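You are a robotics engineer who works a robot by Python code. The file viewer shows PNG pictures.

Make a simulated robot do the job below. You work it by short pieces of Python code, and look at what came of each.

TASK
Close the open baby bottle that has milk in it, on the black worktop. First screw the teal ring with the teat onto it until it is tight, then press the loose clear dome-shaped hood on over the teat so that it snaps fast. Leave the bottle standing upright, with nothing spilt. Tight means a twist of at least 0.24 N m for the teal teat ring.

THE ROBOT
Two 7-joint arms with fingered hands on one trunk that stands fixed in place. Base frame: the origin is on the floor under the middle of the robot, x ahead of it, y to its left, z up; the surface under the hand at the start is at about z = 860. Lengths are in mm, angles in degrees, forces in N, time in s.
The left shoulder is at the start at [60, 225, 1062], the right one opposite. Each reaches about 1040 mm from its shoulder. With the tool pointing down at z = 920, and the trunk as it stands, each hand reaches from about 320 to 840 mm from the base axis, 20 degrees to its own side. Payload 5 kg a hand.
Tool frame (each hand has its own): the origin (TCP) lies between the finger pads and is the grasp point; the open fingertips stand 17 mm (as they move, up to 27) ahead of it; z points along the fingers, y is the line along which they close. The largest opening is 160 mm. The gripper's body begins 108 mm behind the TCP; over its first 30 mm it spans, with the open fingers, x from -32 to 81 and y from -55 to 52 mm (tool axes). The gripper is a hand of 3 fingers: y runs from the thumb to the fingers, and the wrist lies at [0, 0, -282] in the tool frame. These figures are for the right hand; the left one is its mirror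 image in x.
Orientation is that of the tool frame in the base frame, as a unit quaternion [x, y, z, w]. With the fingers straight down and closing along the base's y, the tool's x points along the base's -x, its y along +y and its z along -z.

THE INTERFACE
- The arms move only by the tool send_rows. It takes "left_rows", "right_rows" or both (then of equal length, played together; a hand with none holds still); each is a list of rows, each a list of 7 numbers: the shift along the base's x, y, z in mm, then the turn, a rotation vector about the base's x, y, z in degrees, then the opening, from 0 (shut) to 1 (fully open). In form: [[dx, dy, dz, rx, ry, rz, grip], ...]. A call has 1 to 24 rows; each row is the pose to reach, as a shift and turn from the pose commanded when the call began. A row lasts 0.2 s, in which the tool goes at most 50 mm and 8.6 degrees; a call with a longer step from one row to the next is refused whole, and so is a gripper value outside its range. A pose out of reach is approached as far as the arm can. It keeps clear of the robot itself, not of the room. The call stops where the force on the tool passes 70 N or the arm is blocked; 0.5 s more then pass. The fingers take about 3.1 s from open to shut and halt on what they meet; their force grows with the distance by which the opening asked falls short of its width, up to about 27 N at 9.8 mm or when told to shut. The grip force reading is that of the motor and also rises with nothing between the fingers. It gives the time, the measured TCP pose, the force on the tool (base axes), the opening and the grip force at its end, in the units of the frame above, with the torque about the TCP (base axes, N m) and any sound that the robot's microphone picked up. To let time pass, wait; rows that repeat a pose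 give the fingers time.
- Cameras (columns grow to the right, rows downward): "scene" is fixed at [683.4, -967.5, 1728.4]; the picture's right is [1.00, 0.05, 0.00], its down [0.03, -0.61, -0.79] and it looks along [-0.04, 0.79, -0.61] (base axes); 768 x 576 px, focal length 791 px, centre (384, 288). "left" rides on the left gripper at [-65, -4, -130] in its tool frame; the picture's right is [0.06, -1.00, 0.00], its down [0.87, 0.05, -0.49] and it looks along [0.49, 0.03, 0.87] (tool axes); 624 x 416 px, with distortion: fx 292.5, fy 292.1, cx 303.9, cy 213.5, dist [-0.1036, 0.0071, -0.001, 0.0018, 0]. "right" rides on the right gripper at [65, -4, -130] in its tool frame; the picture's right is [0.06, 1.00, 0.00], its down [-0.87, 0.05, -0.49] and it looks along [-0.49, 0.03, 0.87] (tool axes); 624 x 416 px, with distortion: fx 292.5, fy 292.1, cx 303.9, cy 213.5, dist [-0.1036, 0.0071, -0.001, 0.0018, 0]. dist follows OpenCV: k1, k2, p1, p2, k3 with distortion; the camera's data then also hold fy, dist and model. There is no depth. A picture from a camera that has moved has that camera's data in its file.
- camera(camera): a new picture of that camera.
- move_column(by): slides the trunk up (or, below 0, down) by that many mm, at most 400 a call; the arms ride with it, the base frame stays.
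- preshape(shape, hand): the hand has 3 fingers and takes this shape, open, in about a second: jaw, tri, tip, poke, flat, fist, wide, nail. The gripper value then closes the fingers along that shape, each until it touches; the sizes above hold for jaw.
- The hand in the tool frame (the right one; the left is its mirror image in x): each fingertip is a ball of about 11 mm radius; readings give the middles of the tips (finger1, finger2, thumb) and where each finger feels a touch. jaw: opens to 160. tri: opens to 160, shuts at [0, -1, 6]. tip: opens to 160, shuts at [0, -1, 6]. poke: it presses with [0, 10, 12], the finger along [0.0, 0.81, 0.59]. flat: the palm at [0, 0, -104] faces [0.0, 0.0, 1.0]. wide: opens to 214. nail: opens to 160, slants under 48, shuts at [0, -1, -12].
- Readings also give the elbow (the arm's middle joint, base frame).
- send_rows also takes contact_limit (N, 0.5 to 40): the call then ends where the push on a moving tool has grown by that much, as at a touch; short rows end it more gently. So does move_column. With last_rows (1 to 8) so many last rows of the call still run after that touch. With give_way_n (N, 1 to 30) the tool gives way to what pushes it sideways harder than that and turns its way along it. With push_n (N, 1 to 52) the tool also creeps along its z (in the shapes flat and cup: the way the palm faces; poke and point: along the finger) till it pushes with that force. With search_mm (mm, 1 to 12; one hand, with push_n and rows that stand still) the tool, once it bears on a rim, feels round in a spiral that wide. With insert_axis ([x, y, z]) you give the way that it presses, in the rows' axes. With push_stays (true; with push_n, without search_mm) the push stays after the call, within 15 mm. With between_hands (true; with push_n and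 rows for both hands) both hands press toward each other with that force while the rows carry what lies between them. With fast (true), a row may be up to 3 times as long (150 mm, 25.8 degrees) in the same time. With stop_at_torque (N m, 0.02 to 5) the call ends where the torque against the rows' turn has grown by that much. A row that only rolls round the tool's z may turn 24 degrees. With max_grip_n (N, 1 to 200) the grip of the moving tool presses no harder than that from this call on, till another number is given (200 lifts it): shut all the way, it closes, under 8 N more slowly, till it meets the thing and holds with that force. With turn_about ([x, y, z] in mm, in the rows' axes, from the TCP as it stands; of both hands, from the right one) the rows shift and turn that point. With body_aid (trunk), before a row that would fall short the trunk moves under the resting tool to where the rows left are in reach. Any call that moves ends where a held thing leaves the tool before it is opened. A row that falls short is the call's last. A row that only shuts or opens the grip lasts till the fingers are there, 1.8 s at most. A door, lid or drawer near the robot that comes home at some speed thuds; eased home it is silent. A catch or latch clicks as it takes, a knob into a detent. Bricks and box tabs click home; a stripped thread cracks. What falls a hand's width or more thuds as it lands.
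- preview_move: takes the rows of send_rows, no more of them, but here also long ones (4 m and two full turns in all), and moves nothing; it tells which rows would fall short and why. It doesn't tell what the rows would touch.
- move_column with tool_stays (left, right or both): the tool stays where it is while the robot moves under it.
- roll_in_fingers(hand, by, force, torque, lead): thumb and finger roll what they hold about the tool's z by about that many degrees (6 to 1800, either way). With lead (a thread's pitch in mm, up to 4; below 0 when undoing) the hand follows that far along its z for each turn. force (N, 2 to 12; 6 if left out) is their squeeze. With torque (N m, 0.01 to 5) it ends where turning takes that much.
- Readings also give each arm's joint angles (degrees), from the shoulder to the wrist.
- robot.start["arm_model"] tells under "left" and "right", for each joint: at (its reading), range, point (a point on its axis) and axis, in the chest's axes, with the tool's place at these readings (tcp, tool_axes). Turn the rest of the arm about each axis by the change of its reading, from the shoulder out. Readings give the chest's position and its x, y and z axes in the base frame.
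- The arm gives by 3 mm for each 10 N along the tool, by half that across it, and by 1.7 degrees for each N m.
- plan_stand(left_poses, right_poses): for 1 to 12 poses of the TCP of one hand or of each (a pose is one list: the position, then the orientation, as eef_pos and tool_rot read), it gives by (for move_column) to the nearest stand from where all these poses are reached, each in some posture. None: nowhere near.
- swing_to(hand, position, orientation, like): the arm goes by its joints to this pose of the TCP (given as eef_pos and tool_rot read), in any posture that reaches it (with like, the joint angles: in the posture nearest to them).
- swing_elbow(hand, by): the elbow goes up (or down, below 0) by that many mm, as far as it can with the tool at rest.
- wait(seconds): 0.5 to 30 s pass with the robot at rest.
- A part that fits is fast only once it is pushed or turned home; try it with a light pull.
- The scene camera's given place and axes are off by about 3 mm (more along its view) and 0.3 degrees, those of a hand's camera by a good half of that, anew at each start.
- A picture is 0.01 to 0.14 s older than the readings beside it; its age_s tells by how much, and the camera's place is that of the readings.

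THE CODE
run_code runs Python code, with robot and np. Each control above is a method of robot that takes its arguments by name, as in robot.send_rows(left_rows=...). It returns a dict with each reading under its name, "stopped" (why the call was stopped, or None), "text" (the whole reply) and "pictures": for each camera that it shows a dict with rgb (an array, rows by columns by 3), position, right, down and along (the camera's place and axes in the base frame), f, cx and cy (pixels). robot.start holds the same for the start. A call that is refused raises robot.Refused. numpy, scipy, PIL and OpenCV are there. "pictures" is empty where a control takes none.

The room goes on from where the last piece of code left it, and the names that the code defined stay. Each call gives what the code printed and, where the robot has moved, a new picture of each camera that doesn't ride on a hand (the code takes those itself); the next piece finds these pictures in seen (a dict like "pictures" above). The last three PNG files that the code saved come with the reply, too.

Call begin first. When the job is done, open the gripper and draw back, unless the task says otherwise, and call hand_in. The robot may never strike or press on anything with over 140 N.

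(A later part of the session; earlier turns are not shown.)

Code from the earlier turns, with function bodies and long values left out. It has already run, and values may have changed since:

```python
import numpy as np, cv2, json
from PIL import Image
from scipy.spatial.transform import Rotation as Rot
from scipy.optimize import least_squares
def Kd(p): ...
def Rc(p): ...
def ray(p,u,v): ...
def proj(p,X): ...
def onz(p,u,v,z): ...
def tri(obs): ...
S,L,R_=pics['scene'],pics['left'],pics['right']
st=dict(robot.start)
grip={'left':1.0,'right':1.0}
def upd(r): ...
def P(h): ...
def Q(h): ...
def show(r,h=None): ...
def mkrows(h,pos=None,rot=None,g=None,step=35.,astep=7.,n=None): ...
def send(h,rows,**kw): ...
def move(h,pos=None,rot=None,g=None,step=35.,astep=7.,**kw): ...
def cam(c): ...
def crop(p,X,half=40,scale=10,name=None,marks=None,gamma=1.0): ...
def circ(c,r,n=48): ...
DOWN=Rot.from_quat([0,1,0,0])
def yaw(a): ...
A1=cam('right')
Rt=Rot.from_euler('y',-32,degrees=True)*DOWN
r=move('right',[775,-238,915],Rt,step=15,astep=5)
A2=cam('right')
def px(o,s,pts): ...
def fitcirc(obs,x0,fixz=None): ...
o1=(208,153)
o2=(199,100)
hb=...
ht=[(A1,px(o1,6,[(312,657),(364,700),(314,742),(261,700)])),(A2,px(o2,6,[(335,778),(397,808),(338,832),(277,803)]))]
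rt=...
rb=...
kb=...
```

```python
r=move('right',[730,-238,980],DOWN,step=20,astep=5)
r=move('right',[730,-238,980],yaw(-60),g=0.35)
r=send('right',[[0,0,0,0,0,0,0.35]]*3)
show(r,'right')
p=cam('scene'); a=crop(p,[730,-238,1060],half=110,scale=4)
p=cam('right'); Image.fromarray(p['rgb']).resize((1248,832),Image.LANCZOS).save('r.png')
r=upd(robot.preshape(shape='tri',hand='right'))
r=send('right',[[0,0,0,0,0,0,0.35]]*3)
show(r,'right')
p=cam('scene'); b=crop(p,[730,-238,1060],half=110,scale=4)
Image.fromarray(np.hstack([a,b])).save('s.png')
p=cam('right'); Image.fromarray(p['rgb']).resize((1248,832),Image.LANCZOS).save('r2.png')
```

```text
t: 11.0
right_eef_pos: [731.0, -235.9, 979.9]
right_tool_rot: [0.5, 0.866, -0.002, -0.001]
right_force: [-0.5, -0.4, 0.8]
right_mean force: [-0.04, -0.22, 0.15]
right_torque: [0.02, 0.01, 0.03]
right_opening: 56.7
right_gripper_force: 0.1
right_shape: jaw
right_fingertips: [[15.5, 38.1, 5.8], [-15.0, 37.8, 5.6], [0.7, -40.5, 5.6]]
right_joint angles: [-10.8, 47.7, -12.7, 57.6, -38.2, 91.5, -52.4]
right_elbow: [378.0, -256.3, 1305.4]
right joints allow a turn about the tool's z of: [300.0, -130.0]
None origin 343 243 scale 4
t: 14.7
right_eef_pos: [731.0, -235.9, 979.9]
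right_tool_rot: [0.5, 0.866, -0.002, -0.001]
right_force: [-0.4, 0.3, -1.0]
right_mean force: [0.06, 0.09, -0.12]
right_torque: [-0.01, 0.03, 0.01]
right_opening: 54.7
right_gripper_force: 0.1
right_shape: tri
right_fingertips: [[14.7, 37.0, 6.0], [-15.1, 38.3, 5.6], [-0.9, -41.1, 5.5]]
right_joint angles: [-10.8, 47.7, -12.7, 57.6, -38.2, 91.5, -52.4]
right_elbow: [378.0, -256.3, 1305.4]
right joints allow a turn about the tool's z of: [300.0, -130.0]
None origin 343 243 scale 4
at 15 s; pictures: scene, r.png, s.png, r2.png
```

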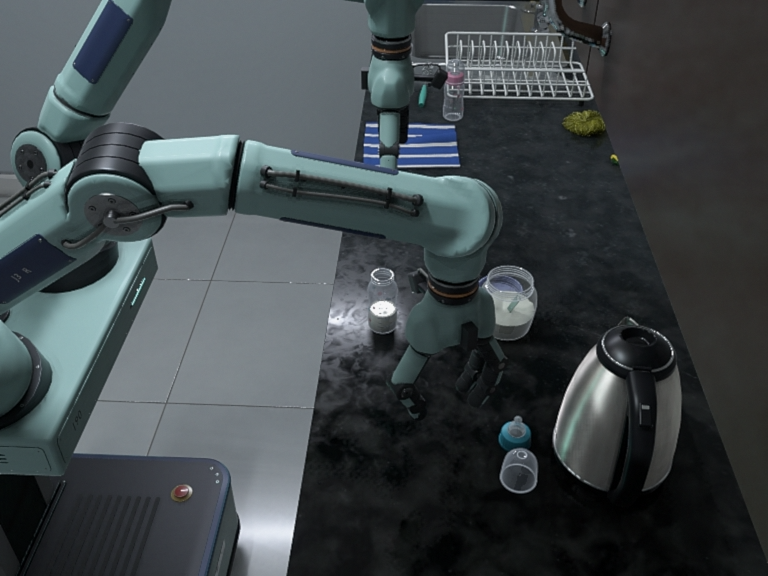

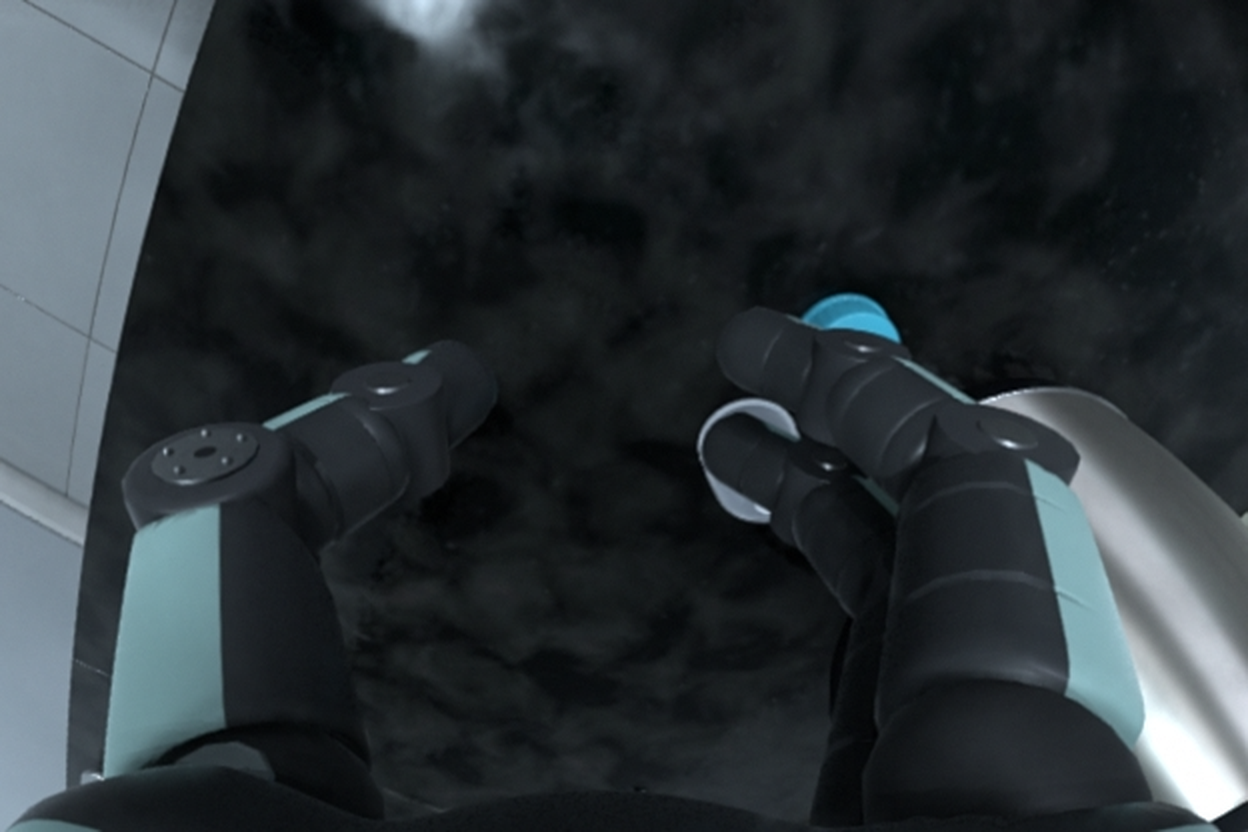

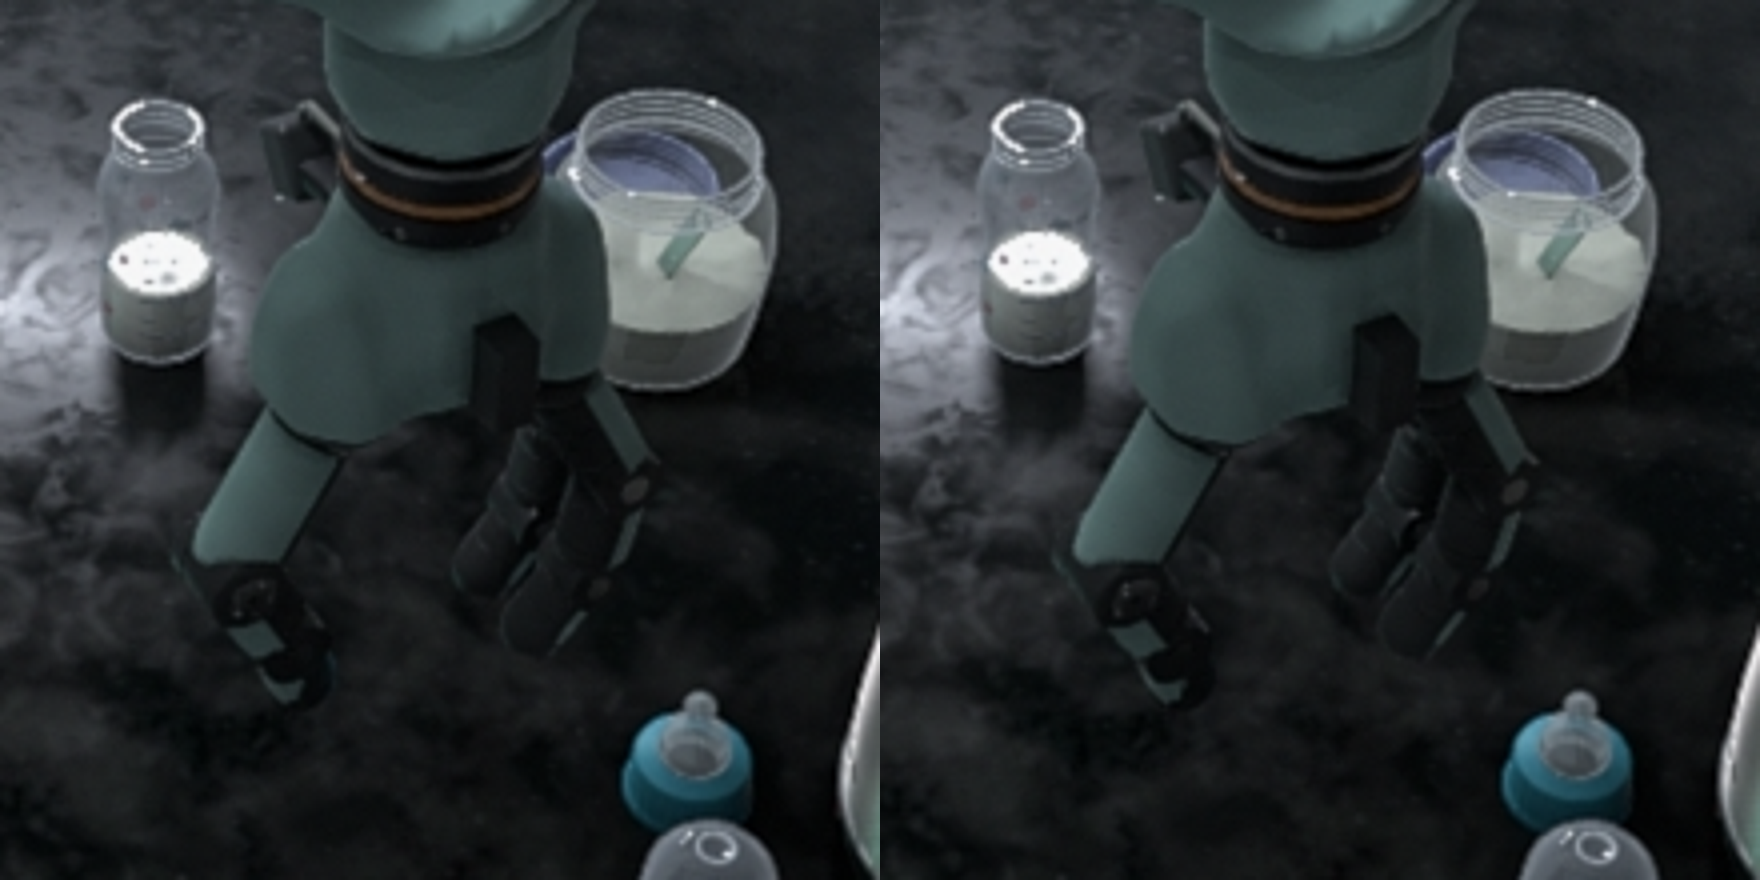

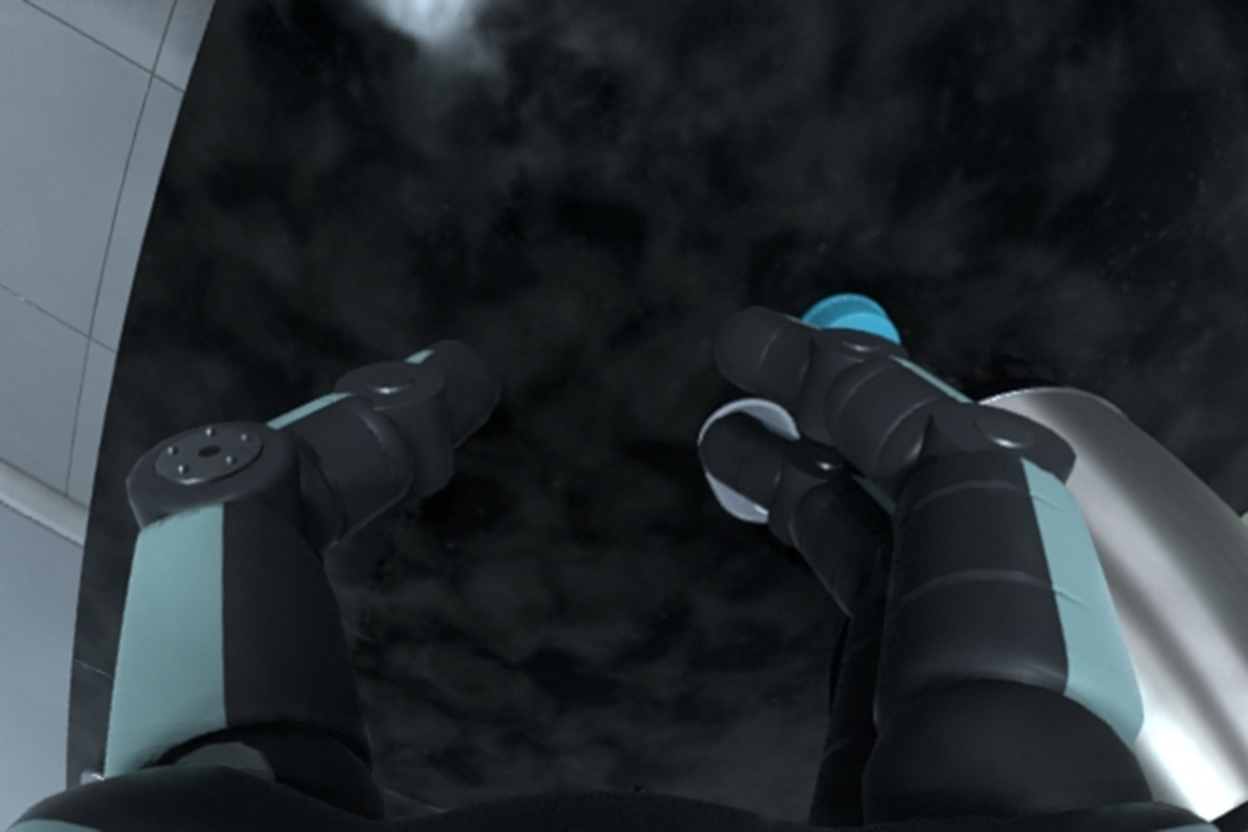

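```python
def goto(h,pos,rot,g=None,tol=0.6,**kw):
    r=move(h,pos,rot,g,**kw)
    for i in range(2):
        if r['stopped']: break
        e=np.linalg.norm(P(h)-pos); ea=np.degrees((rot*Q(h).inv()).magnitude())
        if e<tol and ea<0.35: break
        r=move(h,pos,rot)
    return r
r=upd(robot.preshape(shape='jaw',hand='right')); grip['right']=1.0
r=move('right',[730,-238,980],yaw(0),g=0.42)
r=goto('right',[730,-238,895],yaw(0),step=20)
r=send('right',[[0,0,-2*(i+1),0,0,0,0.42] for i in range(14)],contact_limit=2.5)
show(r,'right')
r=send('right',[[0,0,20,0,0,0,0.42],[0,0,45,0,0,0,0.42],[0,0,70,0,0,0,0.42]])
print('handle',tri([(S,647,440),(R_,570/2,720/2)]))
print('handle',tri([(S,640,385),(R_,600/2,778/2)]))
print('handle',tri([(S,630,490),(A2,440/2,530/2)]))
```

```text
STOPPED stopped in row 10 (right hand): the force on the tool changed by as much as was asked; the commanded pose now lies on the row's line, as far along as the tool got
t: 23.1
right_eef_pos: [731.1, -237.2, 879.5]
right_tool_rot: [0.0, 1.0, -0.001, -0.003]
right_force: [-0.3, 0.2, -0.2]
right_torque: [0.02, -0.03, -0.02]
right_opening: 66.2
right_gripper_force: 0.0
right_shape: jaw
right_fingertips: [[15.0, 43.4, 7.1], [-15.3, 44.5, 5.9], [-0.9, -45.1, 4.6]]
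right_touch: [-, [-20.9, 45.1, 18.7], -]
right_joint angles: [-2.6, 51.5, -1.4, 64.8, -42.9, 78.0, -101.3]
right_elbow: [395.4, -284.3, 1274.4]
right joints allow a turn about the tool's z of: [360.0, -80.0]
stopped in row 10 (right hand): the force on the tool changed by as much as was asked; the commanded pose now lies on the row's line, as far along as the tool got
handle (array([ 950.94, -337.53, 1001.02]), [18.7, 18.7])
handle (array([ 936.68, -311.21, 1060.81]), [21.2, 21.2])
handle (array([ 961.56, -315.87,  898.94]), [5.1, 5.1])
at 24 s; pictures: scene
```

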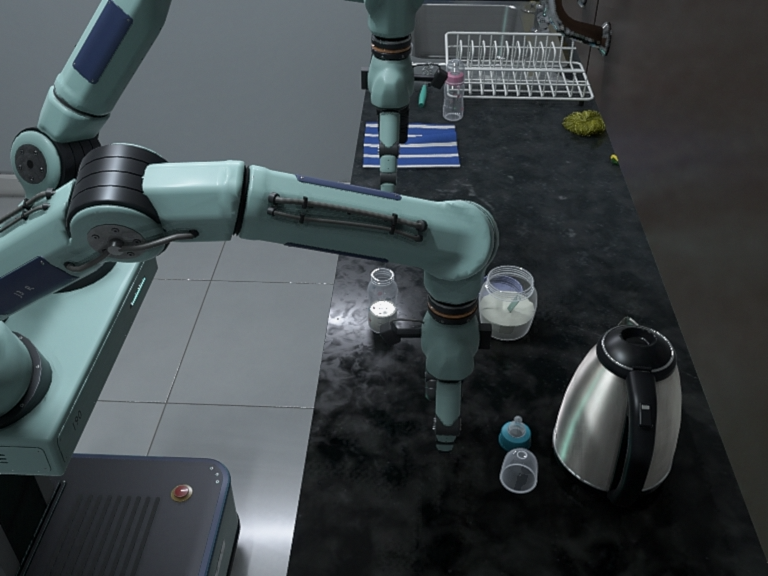

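```python
ZT=861.5
HOOD=np.array([835.,-268.])
r=move('right',[760,-268,975],yaw(48),g=0.40)
r=goto('right',[835.5,-268.7,950],yaw(48),step=15)
show(r,'right')
B1=cam('right')
Image.fromarray(B1['rgb']).resize((1248,832),Image.LANCZOS).save('r.png')
crop(B1,[835,-255,885],half=90,scale=6,name='c.png',marks=[circ([835.15,-268.1,863.2],24.9),circ([836.6,-202.5,880.9],20.3),circ([835.6,-268.06,910.3],7.3)]);
crop(cam('scene'),[860,-255,940],half=110,scale=5,name='s.png');
```

```text
t: 28.5
right_eef_pos: [797.4, -267.4, 961.5]
right_tool_rot: [-0.403, 0.915, -0.001, 0.006]
right_force: [-0.1, 0.0, -0.7]
right_torque: [0.02, -0.04, 0.01]
right_opening: 64.2
right_gripper_force: 0.0
right_shape: jaw
right_fingertips: [[15.4, 43.0, 7.0], [-15.0, 42.5, 5.2], [0.0, -43.6, 5.4]]
right_joint angles: [4.0, 67.3, 32.6, 21.6, -89.6, 117.9, -171.7]
right_elbow: [444.7, -271.1, 1177.3]
right hand out of reach, approached as far as the arm can: row 1 (row 1: joint 7 at its end (1 is at the shoulder); short by 19.0 mm and 0.0 degrees)
right joints allow a turn about the tool's z of: [350.0, 0.0]
c.png origin 187 103 scale 6
s.png origin 437 323 scale 5
at 28 s; pictures: scene, r.png, c.png, s.png
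```

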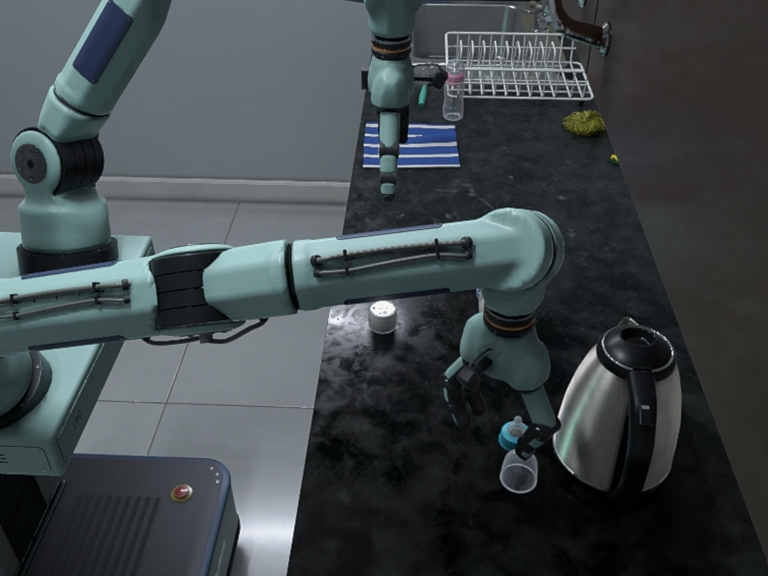

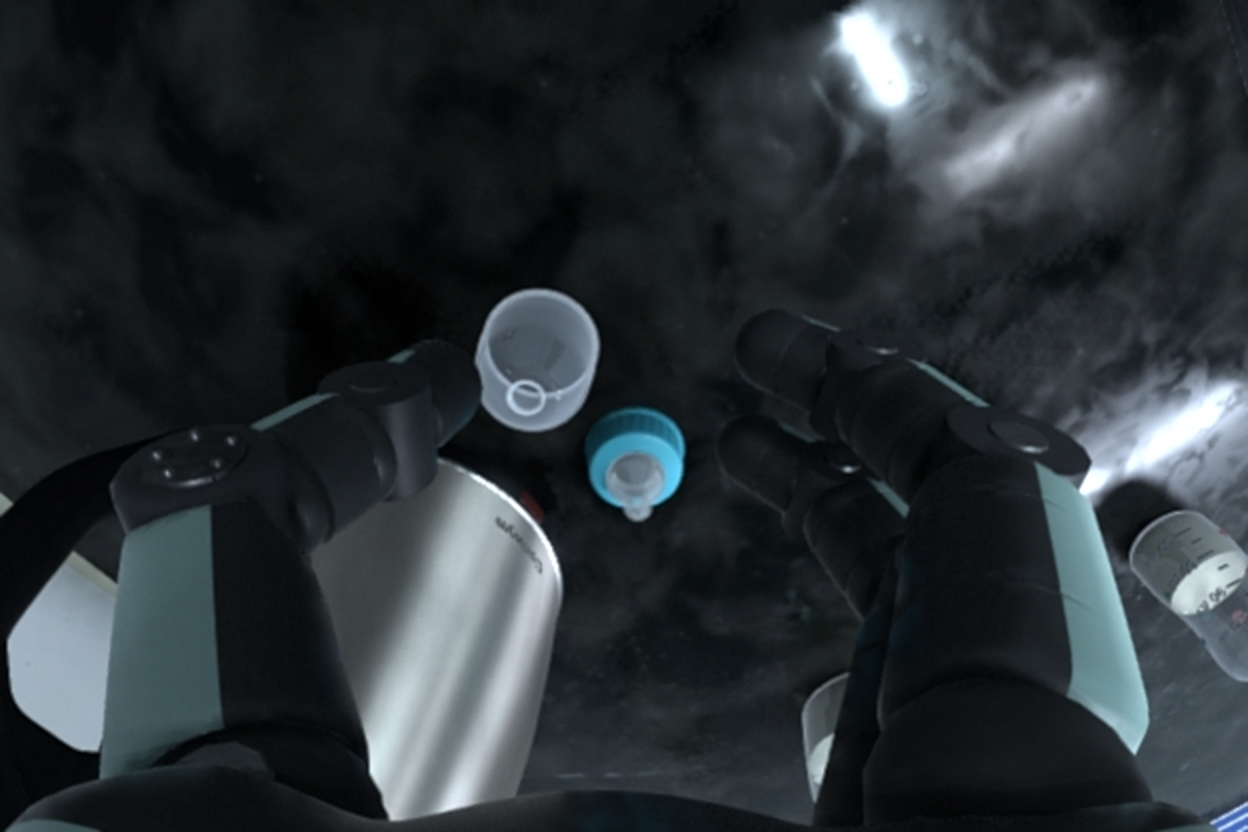

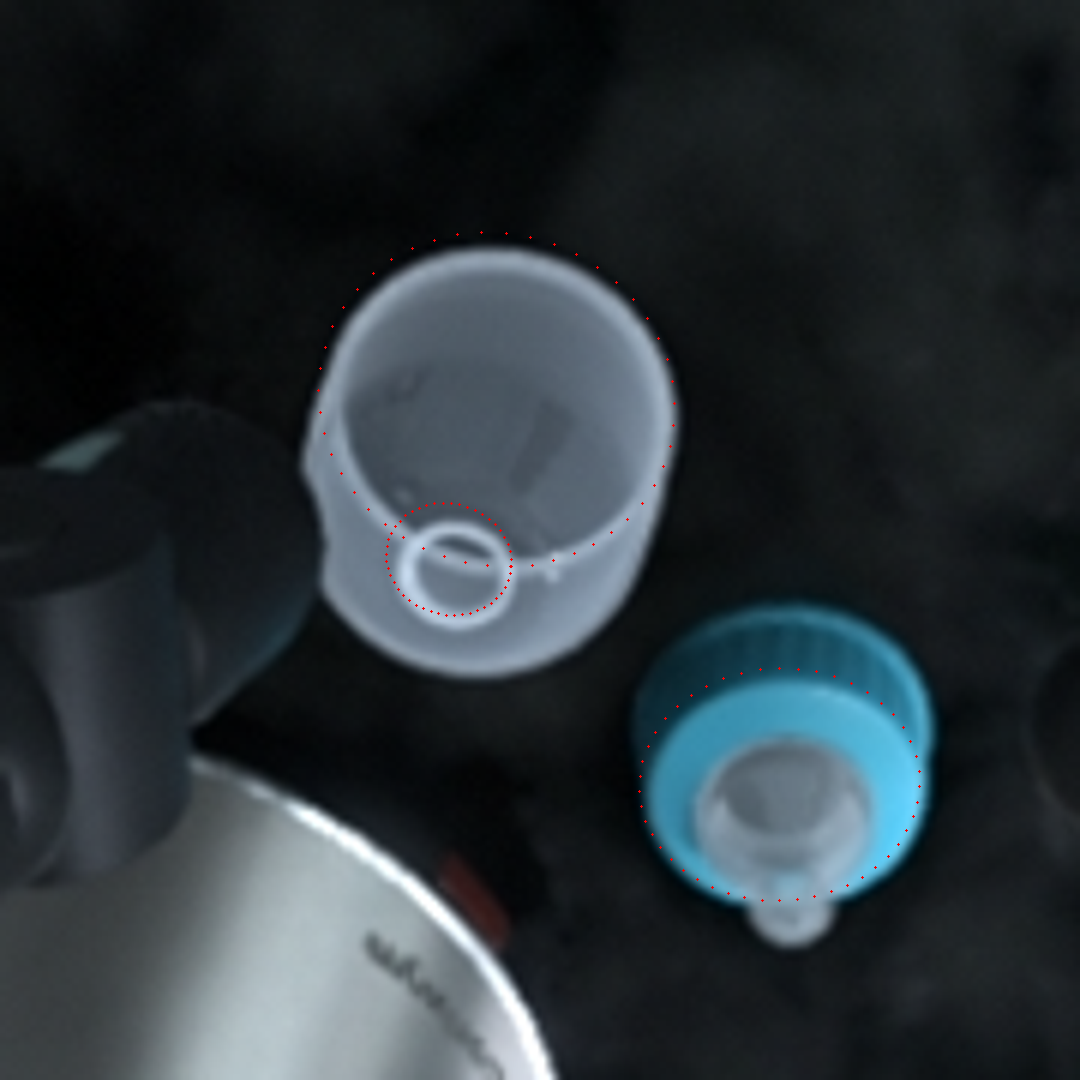

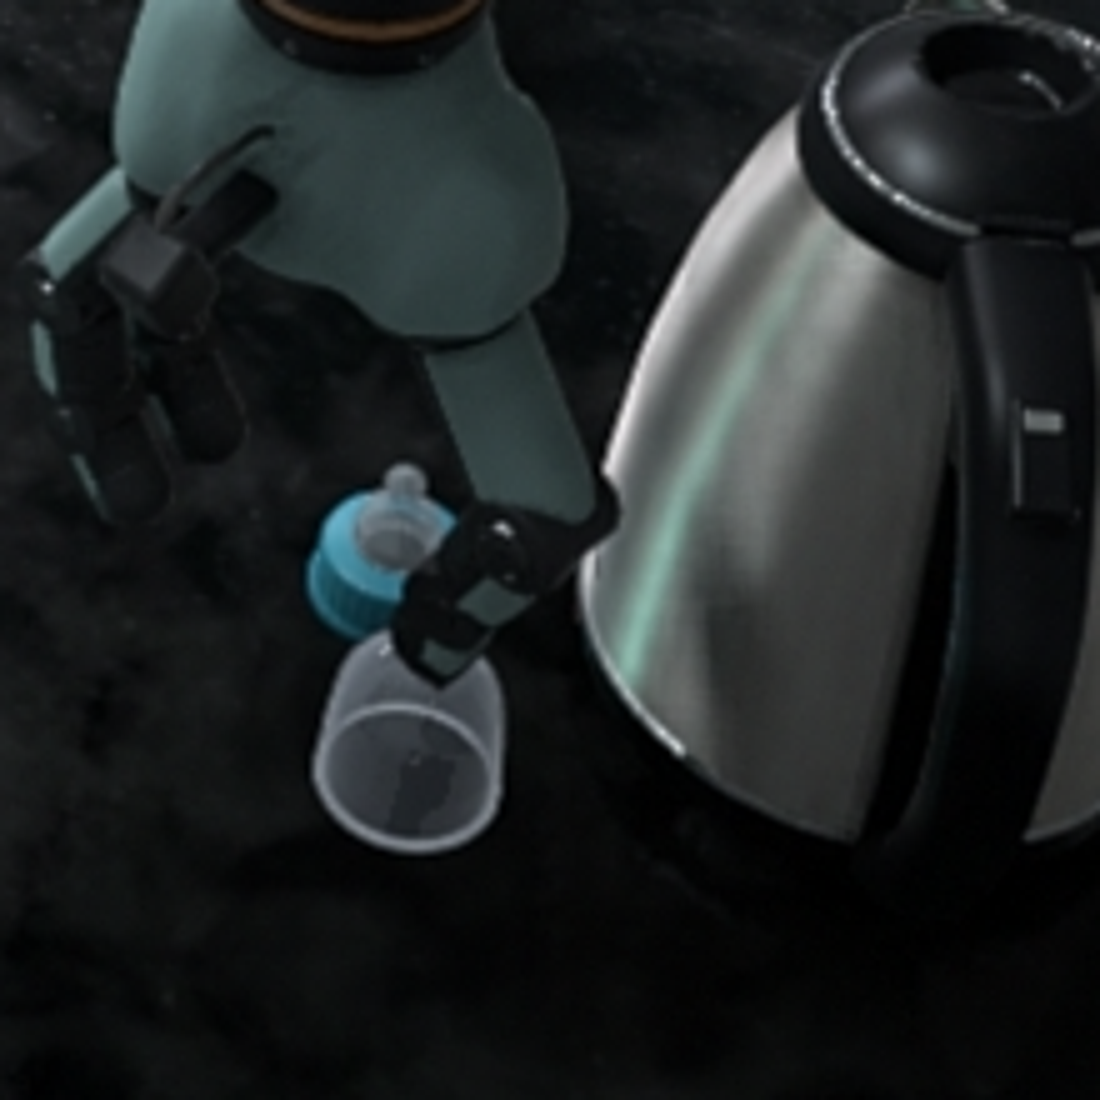

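```python
def lean(a,t): return yaw(a)*Rot.from_euler('y',-t,degrees=True)
print(lean(40,15).as_matrix())
def prev(h,poses,g=None):
    rows=[]
    for pos,rot in poses:
        rows.append(list(map(float,np.r_[np.array(pos)-P(h),(rot*Q(h).inv()).as_rotvec(degrees=True),grip[h] if g is None else g])))
    r=robot.preview_move(**{h+'_rows':rows}); print(r['text'])
prev('right',[([780,-268,960],lean(42,15)),([836,-268,945],lean(42,15)),([836,-268,890],lean(42,15))])
prev('right',[([780,-268,960],lean(42,18)),([836,-268,945],lean(42,18)),([836,-268,890],lean(42,18))])
prev('right',[([780,-203,960],lean(0,15)),([836,-203,930],lean(0,15)),([836,-203,880],lean(0,15))])
```

```text
[[-0.74 -0.64  0.2 ]
 [-0.62  0.77  0.17]
 [-0.26  0.   -0.97]]
every row is in reach
right fingertips at the last pose, as now bent (base frame): [[797.0, -245.0, 879.0], [819.0, -226.0, 887.0], [866.0, -300.0, 885.0]]
every row is in reach
right fingertips at the last pose, as now bent (base frame): [[798.0, -245.0, 878.0], [819.0, -226.0, 888.0], [866.0, -300.0, 885.0]]
every row is in reach
right fingertips at the last pose, as now bent (base frame): [[823.0, -160.0, 869.0], [852.0, -160.0, 877.0], [837.0, -247.0, 875.0]]
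at 28 s; pictures: scene
```

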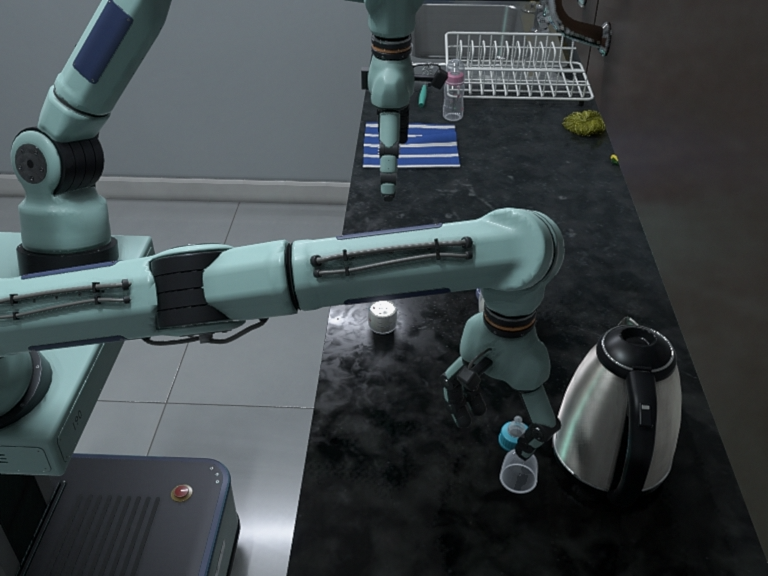

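```python
def tcp_for(center,rot,off=(0,1.0,5.7)): return np.array(center,float)-rot.apply(off)
RH=lean(45,15)
r=move('right',[785,-268,960],RH,g=0.385,astep=4)
r=goto('right',tcp_for([835.5,-267.5,935],RH),RH,step=12)
show(r,'right')
r=move('right',tcp_for([835.5,-267.5,882],RH),RH,step=5,contact_limit=3)
show(r,'right')
B2=cam('right')
Image.fromarray(B2['rgb']).resize((1248,832),Image.LANCZOS).save('r.png')
crop(cam('scene'),[860,-255,920],half=110,scale=5,name='s.png');
```

```text
t: 32.5
right_eef_pos: [835.3, -268.4, 939.5]
right_tool_rot: [-0.381, 0.915, 0.048, 0.122]
right_force: [0.0, -0.1, -0.3]
right_torque: [-0.03, 0.03, 0.01]
right_opening: 61.7
right_gripper_force: 0.1
right_shape: jaw
right_fingertips: [[15.1, 42.2, 7.0], [-15.4, 41.2, 6.5], [0.0, -42.6, 5.3]]
right_joint angles: [14.4, 64.7, 44.3, 34.2, -79.3, 96.2, -156.6]
right_elbow: [428.1, -336.0, 1180.0]
right joints allow a turn about the tool's z of: [330.0, -10.0]
t: 35.3
right_eef_pos: [835.1, -269.7, 887.7]
right_tool_rot: [-0.381, 0.916, 0.049, 0.118]
right_force: [0.0, 0.1, 0.4]
right_torque: [0.01, -0.03, 0.04]
right_opening: 61.7
right_gripper_force: 0.1
right_shape: jaw
right_fingertips: [[15.1, 42.2, 7.0], [-15.4, 41.2, 6.5], [0.0, -42.6, 5.3]]
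right_joint angles: [17.2, 66.7, 44.3, 38.9, -77.9, 89.8, -152.5]
right_elbow: [433.1, -353.5, 1155.7]
right joints allow a turn about the tool's z of: [330.0, -20.0]
s.png origin 435 333 scale 5
at 35 s; pictures: scene, r.png, s.png
```

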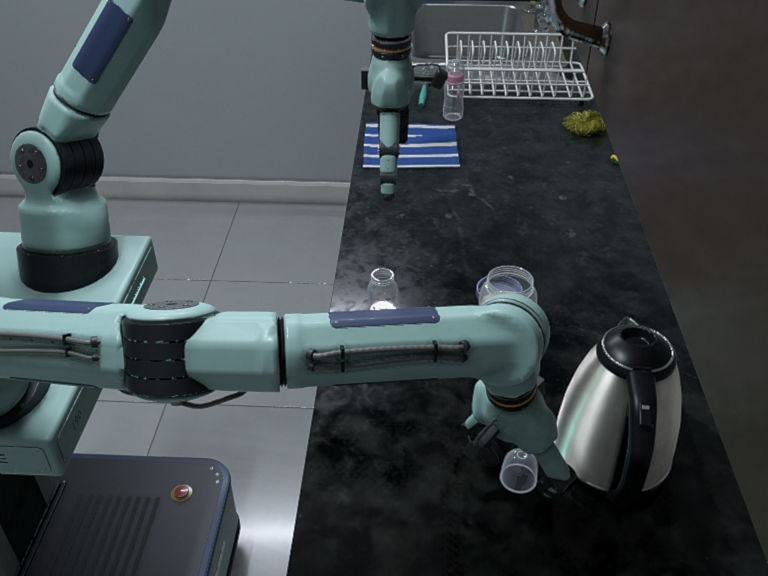

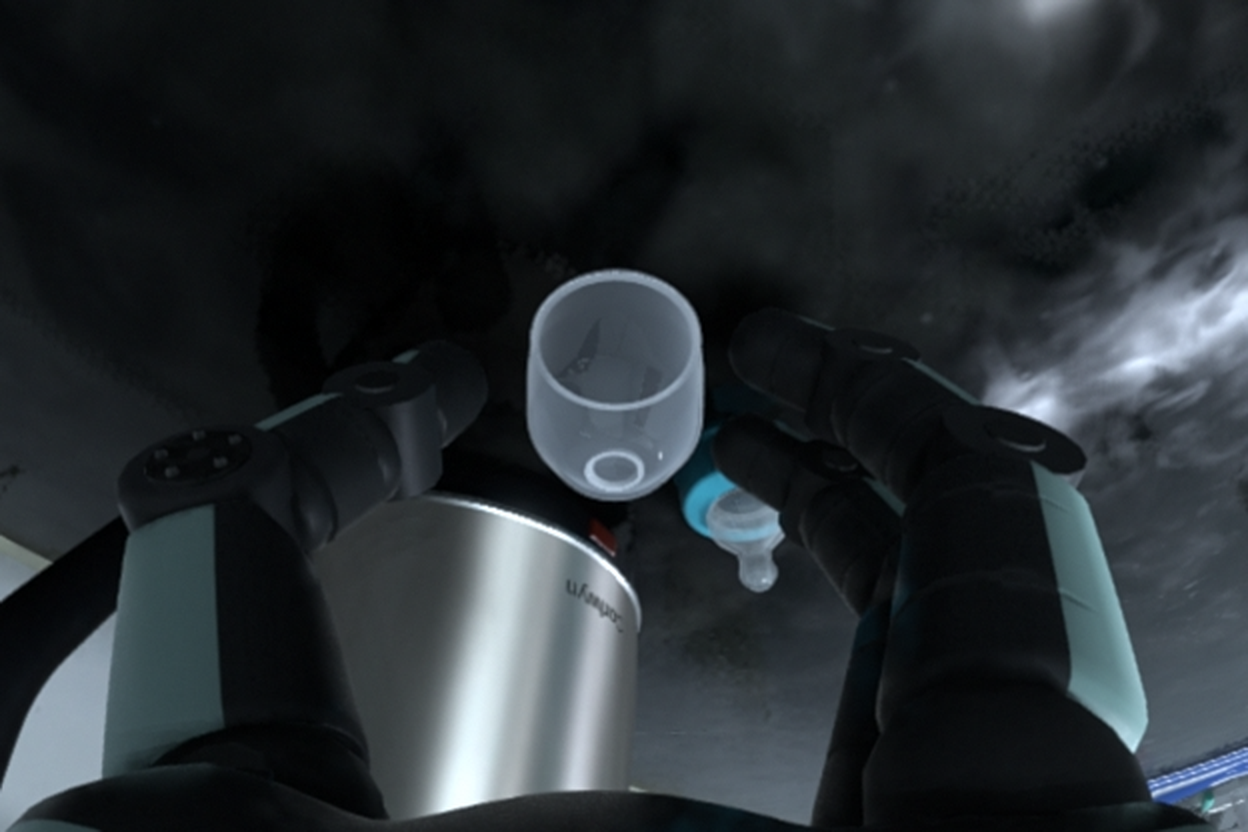

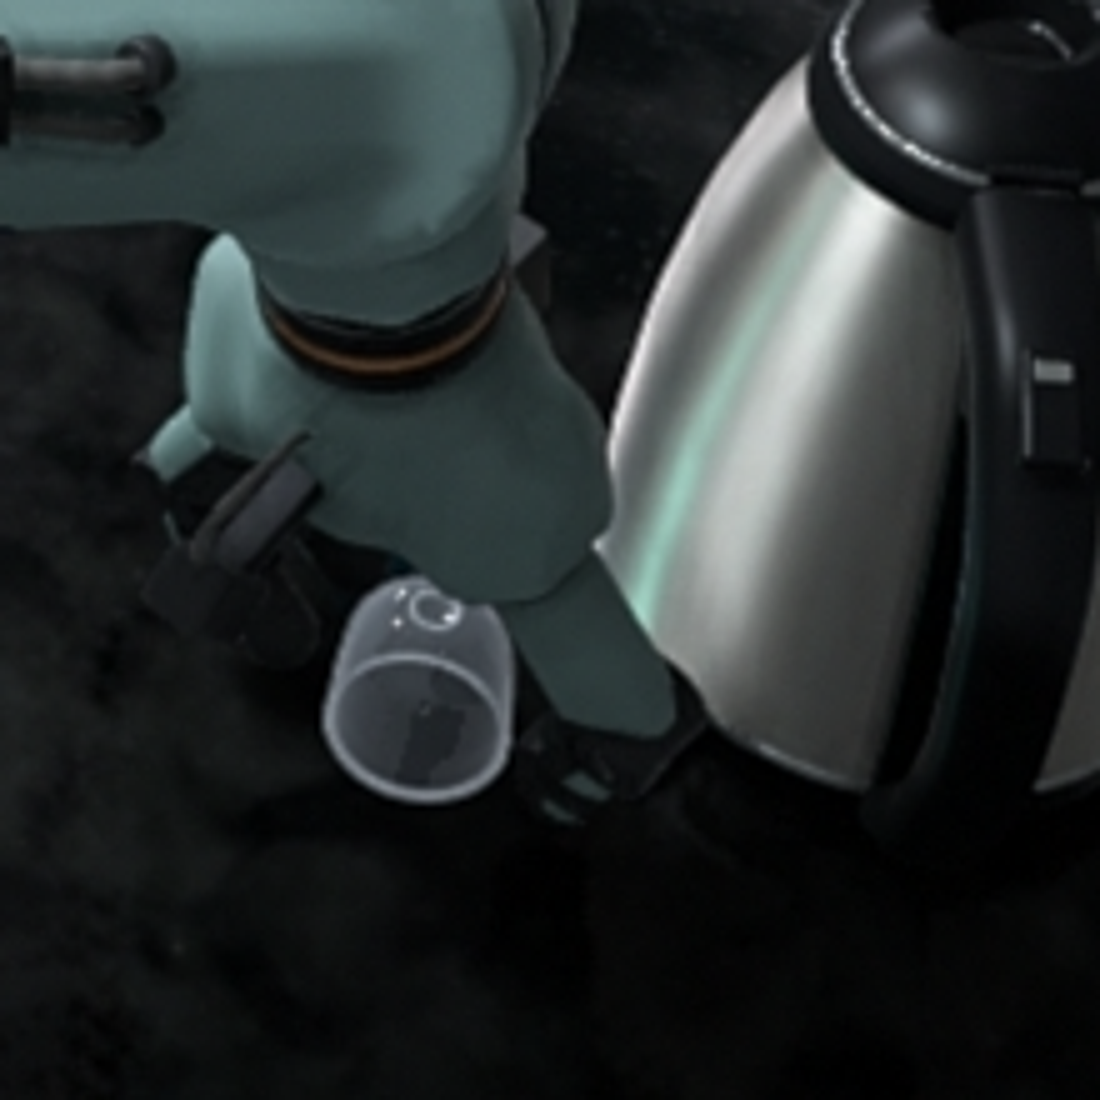

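```python
r=send('right',[[0,0,0,0,0,0,0.0]]*3,max_grip_n=6)
show(r,'right')
r=send('right',[[-2,-1,4,0,0,0,0.0],[-5,-3,9,0,0,0,0.0],[-10,-5,15,0,0,0,0.0],[-20,-10,22,0,0,0,0.0]])
show(r,'right')
B3=cam('right')
Image.fromarray(B3['rgb']).resize((1248,832),Image.LANCZOS).save('r.png')
```

```text
t: 37.4
right_eef_pos: [835.5, -268.3, 885.6]
right_tool_rot: [-0.381, 0.916, 0.049, 0.117]
right_force: [0.5, 0.7, 0.8]
right_mean force: [-0.18, 0.27, 0.17]
right_torque: [0.01, -0.02, 0.02]
right_opening: 39.1
right_gripper_force: 5.3
right_shape: jaw
right_fingertips: [[15.0, 29.9, 6.5], [-14.8, 30.8, 5.8], [-0.5, -32.3, 4.6]]
right_touch: [[10.3, 22.9, 8.0], [-10.0, 22.8, 5.4], [-1.9, -21.8, 5.3]]
right_joint angles: [17.3, 66.7, 44.3, 39.0, -77.9, 89.7, -152.4]
right_elbow: [433.1, -353.5, 1155.7]
right joints allow a turn about the tool's z of: [330.0, -20.0]
t: 38.8
right_eef_pos: [816.2, -280.5, 908.2]
right_tool_rot: [-0.381, 0.916, 0.049, 0.118]
right_force: [-0.1, -0.5, 0.3]
right_torque: [-0.02, -0.01, 0.0]
right_opening: 38.4
right_gripper_force: 6.0
right_shape: jaw
right_fingertips: [[15.0, 29.9, 6.5], [-14.8, 30.8, 5.8], [-0.5, -32.3, 4.6]]
right_touch: [[10.8, 23.1, 8.0], [-9.9, 23.1, 5.3], [-1.5, -22.5, 7.0]]
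right_joint angles: [21.4, 62.4, 48.0, 47.5, -79.7, 89.2, -148.9]
right_elbow: [411.5, -381.7, 1178.1]
right joints allow a turn about the tool's z of: [330.0, -20.0]
at 39 s; pictures: scene, r.png
```

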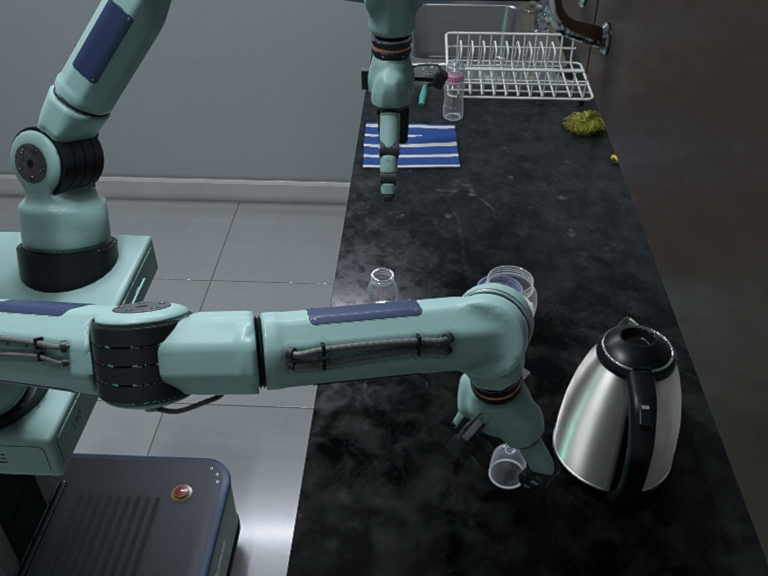

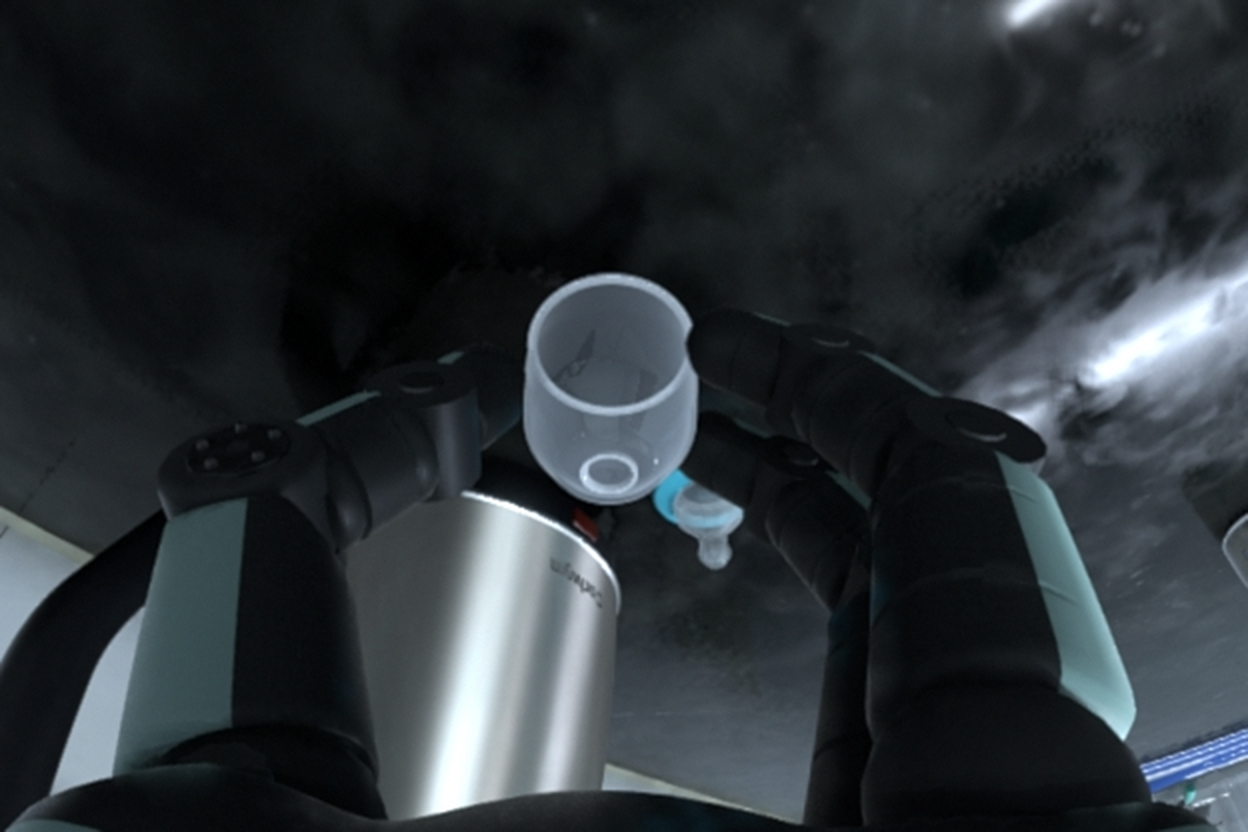

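```python
R0=lean(10,15)
r=move('right',[700,-320,905],R0,step=20,astep=5)
r=goto('right',[700,-320,892],R0,step=8)
r=send('right',[[0,0,-1*(i+1),0,0,0,0.0] for i in range(10)],contact_limit=1.5)
show(r,'right')
r=send('right',[[0,0,0,0,0,0,0.40]]*2)
r=send('right',[[0,0,10,0,0,0,0.40],[0,0,25,0,0,0,0.40],[0,0,45,0,0,0,0.40],[0,0,65,0,0,0,0.40]])
show(r,'right')
B4=cam('right')
Image.fromarray(B4['rgb']).resize((1248,832),Image.LANCZOS).save('r.png')
```

```text
STOPPED stopped in row 9 (right hand): the force on the tool changed by as much as was asked; the commanded pose now lies on the row's line, as far along as the tool got
t: 45.0
right_eef_pos: [700.1, -317.4, 886.0]
right_tool_rot: [-0.089, 0.987, 0.012, 0.131]
right_force: [0.0, -0.2, 1.7]
right_torque: [-0.03, 0.06, -0.02]
right_opening: 38.4
right_gripper_force: 6.1
right_shape: jaw
right_fingertips: [[15.3, 30.5, 7.0], [-14.8, 30.8, 5.8], [0.9, -31.1, 4.4]]
right_touch: [[9.9, 22.7, 7.6], [-11.2, 22.8, 4.5], [-0.7, -21.7, 5.9]]
right_joint angles: [38.0, 44.8, 49.2, 90.9, -80.9, 66.1, -86.5]
right_elbow: [318.3, -467.7, 1259.2]
right joints allow a turn about the tool's z of: [360.0, -80.0]
stopped in row 9 (right hand): the force on the tool changed by as much as was asked; the commanded pose now lies on the row's line, as far along as the tool got
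t: 47.7
right_eef_pos: [701.0, -318.8, 952.1]
right_tool_rot: [-0.088, 0.987, 0.012, 0.132]
right_force: [0.6, 0.7, 0.6]
right_torque: [0.03, -0.02, -0.02]
right_opening: 63.3
right_gripper_force: 0.0
right_shape: jaw
right_fingertips: [[15.3, 41.8, 7.3], [-15.6, 42.2, 5.6], [0.2, -43.0, 5.0]]
right_joint angles: [36.3, 40.1, 50.4, 87.4, -76.4, 72.2, -92.7]
right_elbow: [300.0, -456.4, 1286.6]
right joints allow a turn about the tool's z of: [270.0, -80.0]
at 48 s; pictures: scene, r.png
```

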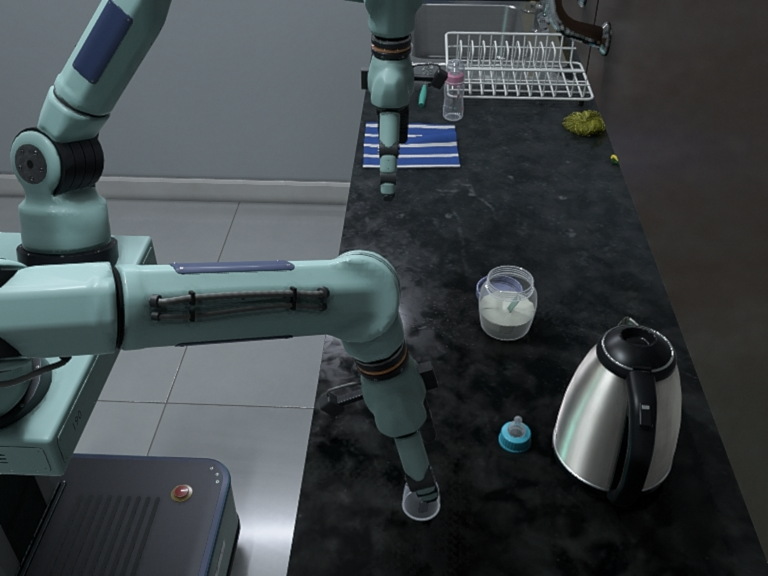

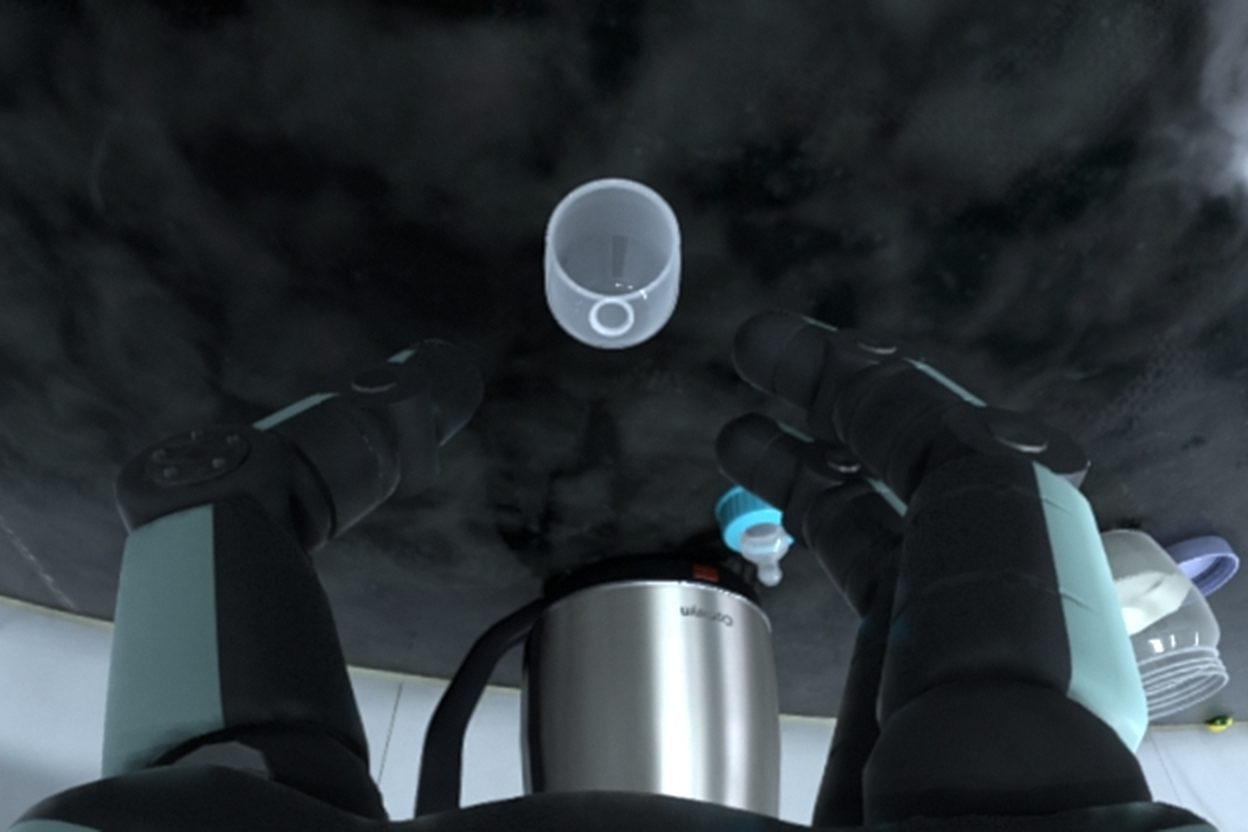

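```python
RR=lean(0,8)
prev('right',[([780,-203,950],RR),(tcp_for([836,-202,930],RR),RR),(tcp_for([836,-202,875.5],RR),RR)])
r=move('right',[780,-203,950],RR,g=0.37,step=25)
r=goto('right',tcp_for([836,-202,928],RR,(0,1.5,5.7)),RR,step=12)
show(r,'right')
r=move('right',tcp_for([836,-202,880],RR,(0,1.5,5.7)),RR,step=5,contact_limit=3)
show(r,'right')
C1=cam('right')
Image.fromarray(C1['rgb']).resize((1248,832),Image.LANCZOS).save('r.png')
crop(C1,[835,-203,880],half=90,scale=6,name='c.png',marks=[circ([836,-202,880.5],20),circ([836,-202,863],22.5)]);
```

```text
every row is in reach
right fingertips at the last pose, as now bent (base frame): [[821.0, -161.0, 871.0], [851.0, -161.0, 876.0], [835.0, -247.0, 876.0]]
t: 52.3
right_eef_pos: [836.3, -203.7, 933.2]
right_tool_rot: [0.001, 0.998, 0.001, 0.068]
right_force: [0.5, -0.3, -0.7]
right_torque: [0.02, -0.03, 0.0]
right_opening: 60.2
right_gripper_force: 0.0
right_shape: jaw
right_fingertips: [[15.2, 40.4, 6.2], [-14.5, 39.9, 5.1], [-0.6, -41.8, 4.3]]
right_joint angles: [1.2, 69.1, 32.6, 26.5, -83.3, 102.4, -109.1]
right_elbow: [449.8, -251.5, 1172.9]
right joints allow a turn about the tool's z of: [280.0, -60.0]
t: 55.0
right_eef_pos: [835.8, -202.2, 884.8]
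right_tool_rot: [0.001, 0.998, 0.0, 0.068]
right_force: [0.0, -0.1, 0.3]
right_torque: [-0.04, 0.0, -0.01]
right_opening: 60.2
right_gripper_force: 0.0
right_shape: jaw
right_fingertips: [[15.2, 40.4, 6.2], [-14.5, 39.9, 5.1], [-0.6, -41.8, 4.3]]
right_joint angles: [5.4, 69.8, 36.8, 34.8, -85.0, 95.3, -101.6]
right_elbow: [446.9, -272.7, 1162.2]
right joints allow a turn about the tool's z of: [270.0, -70.0]
c.png origin 215 99 scale 6
at 55 s; pictures: scene, r.png, c.png
```

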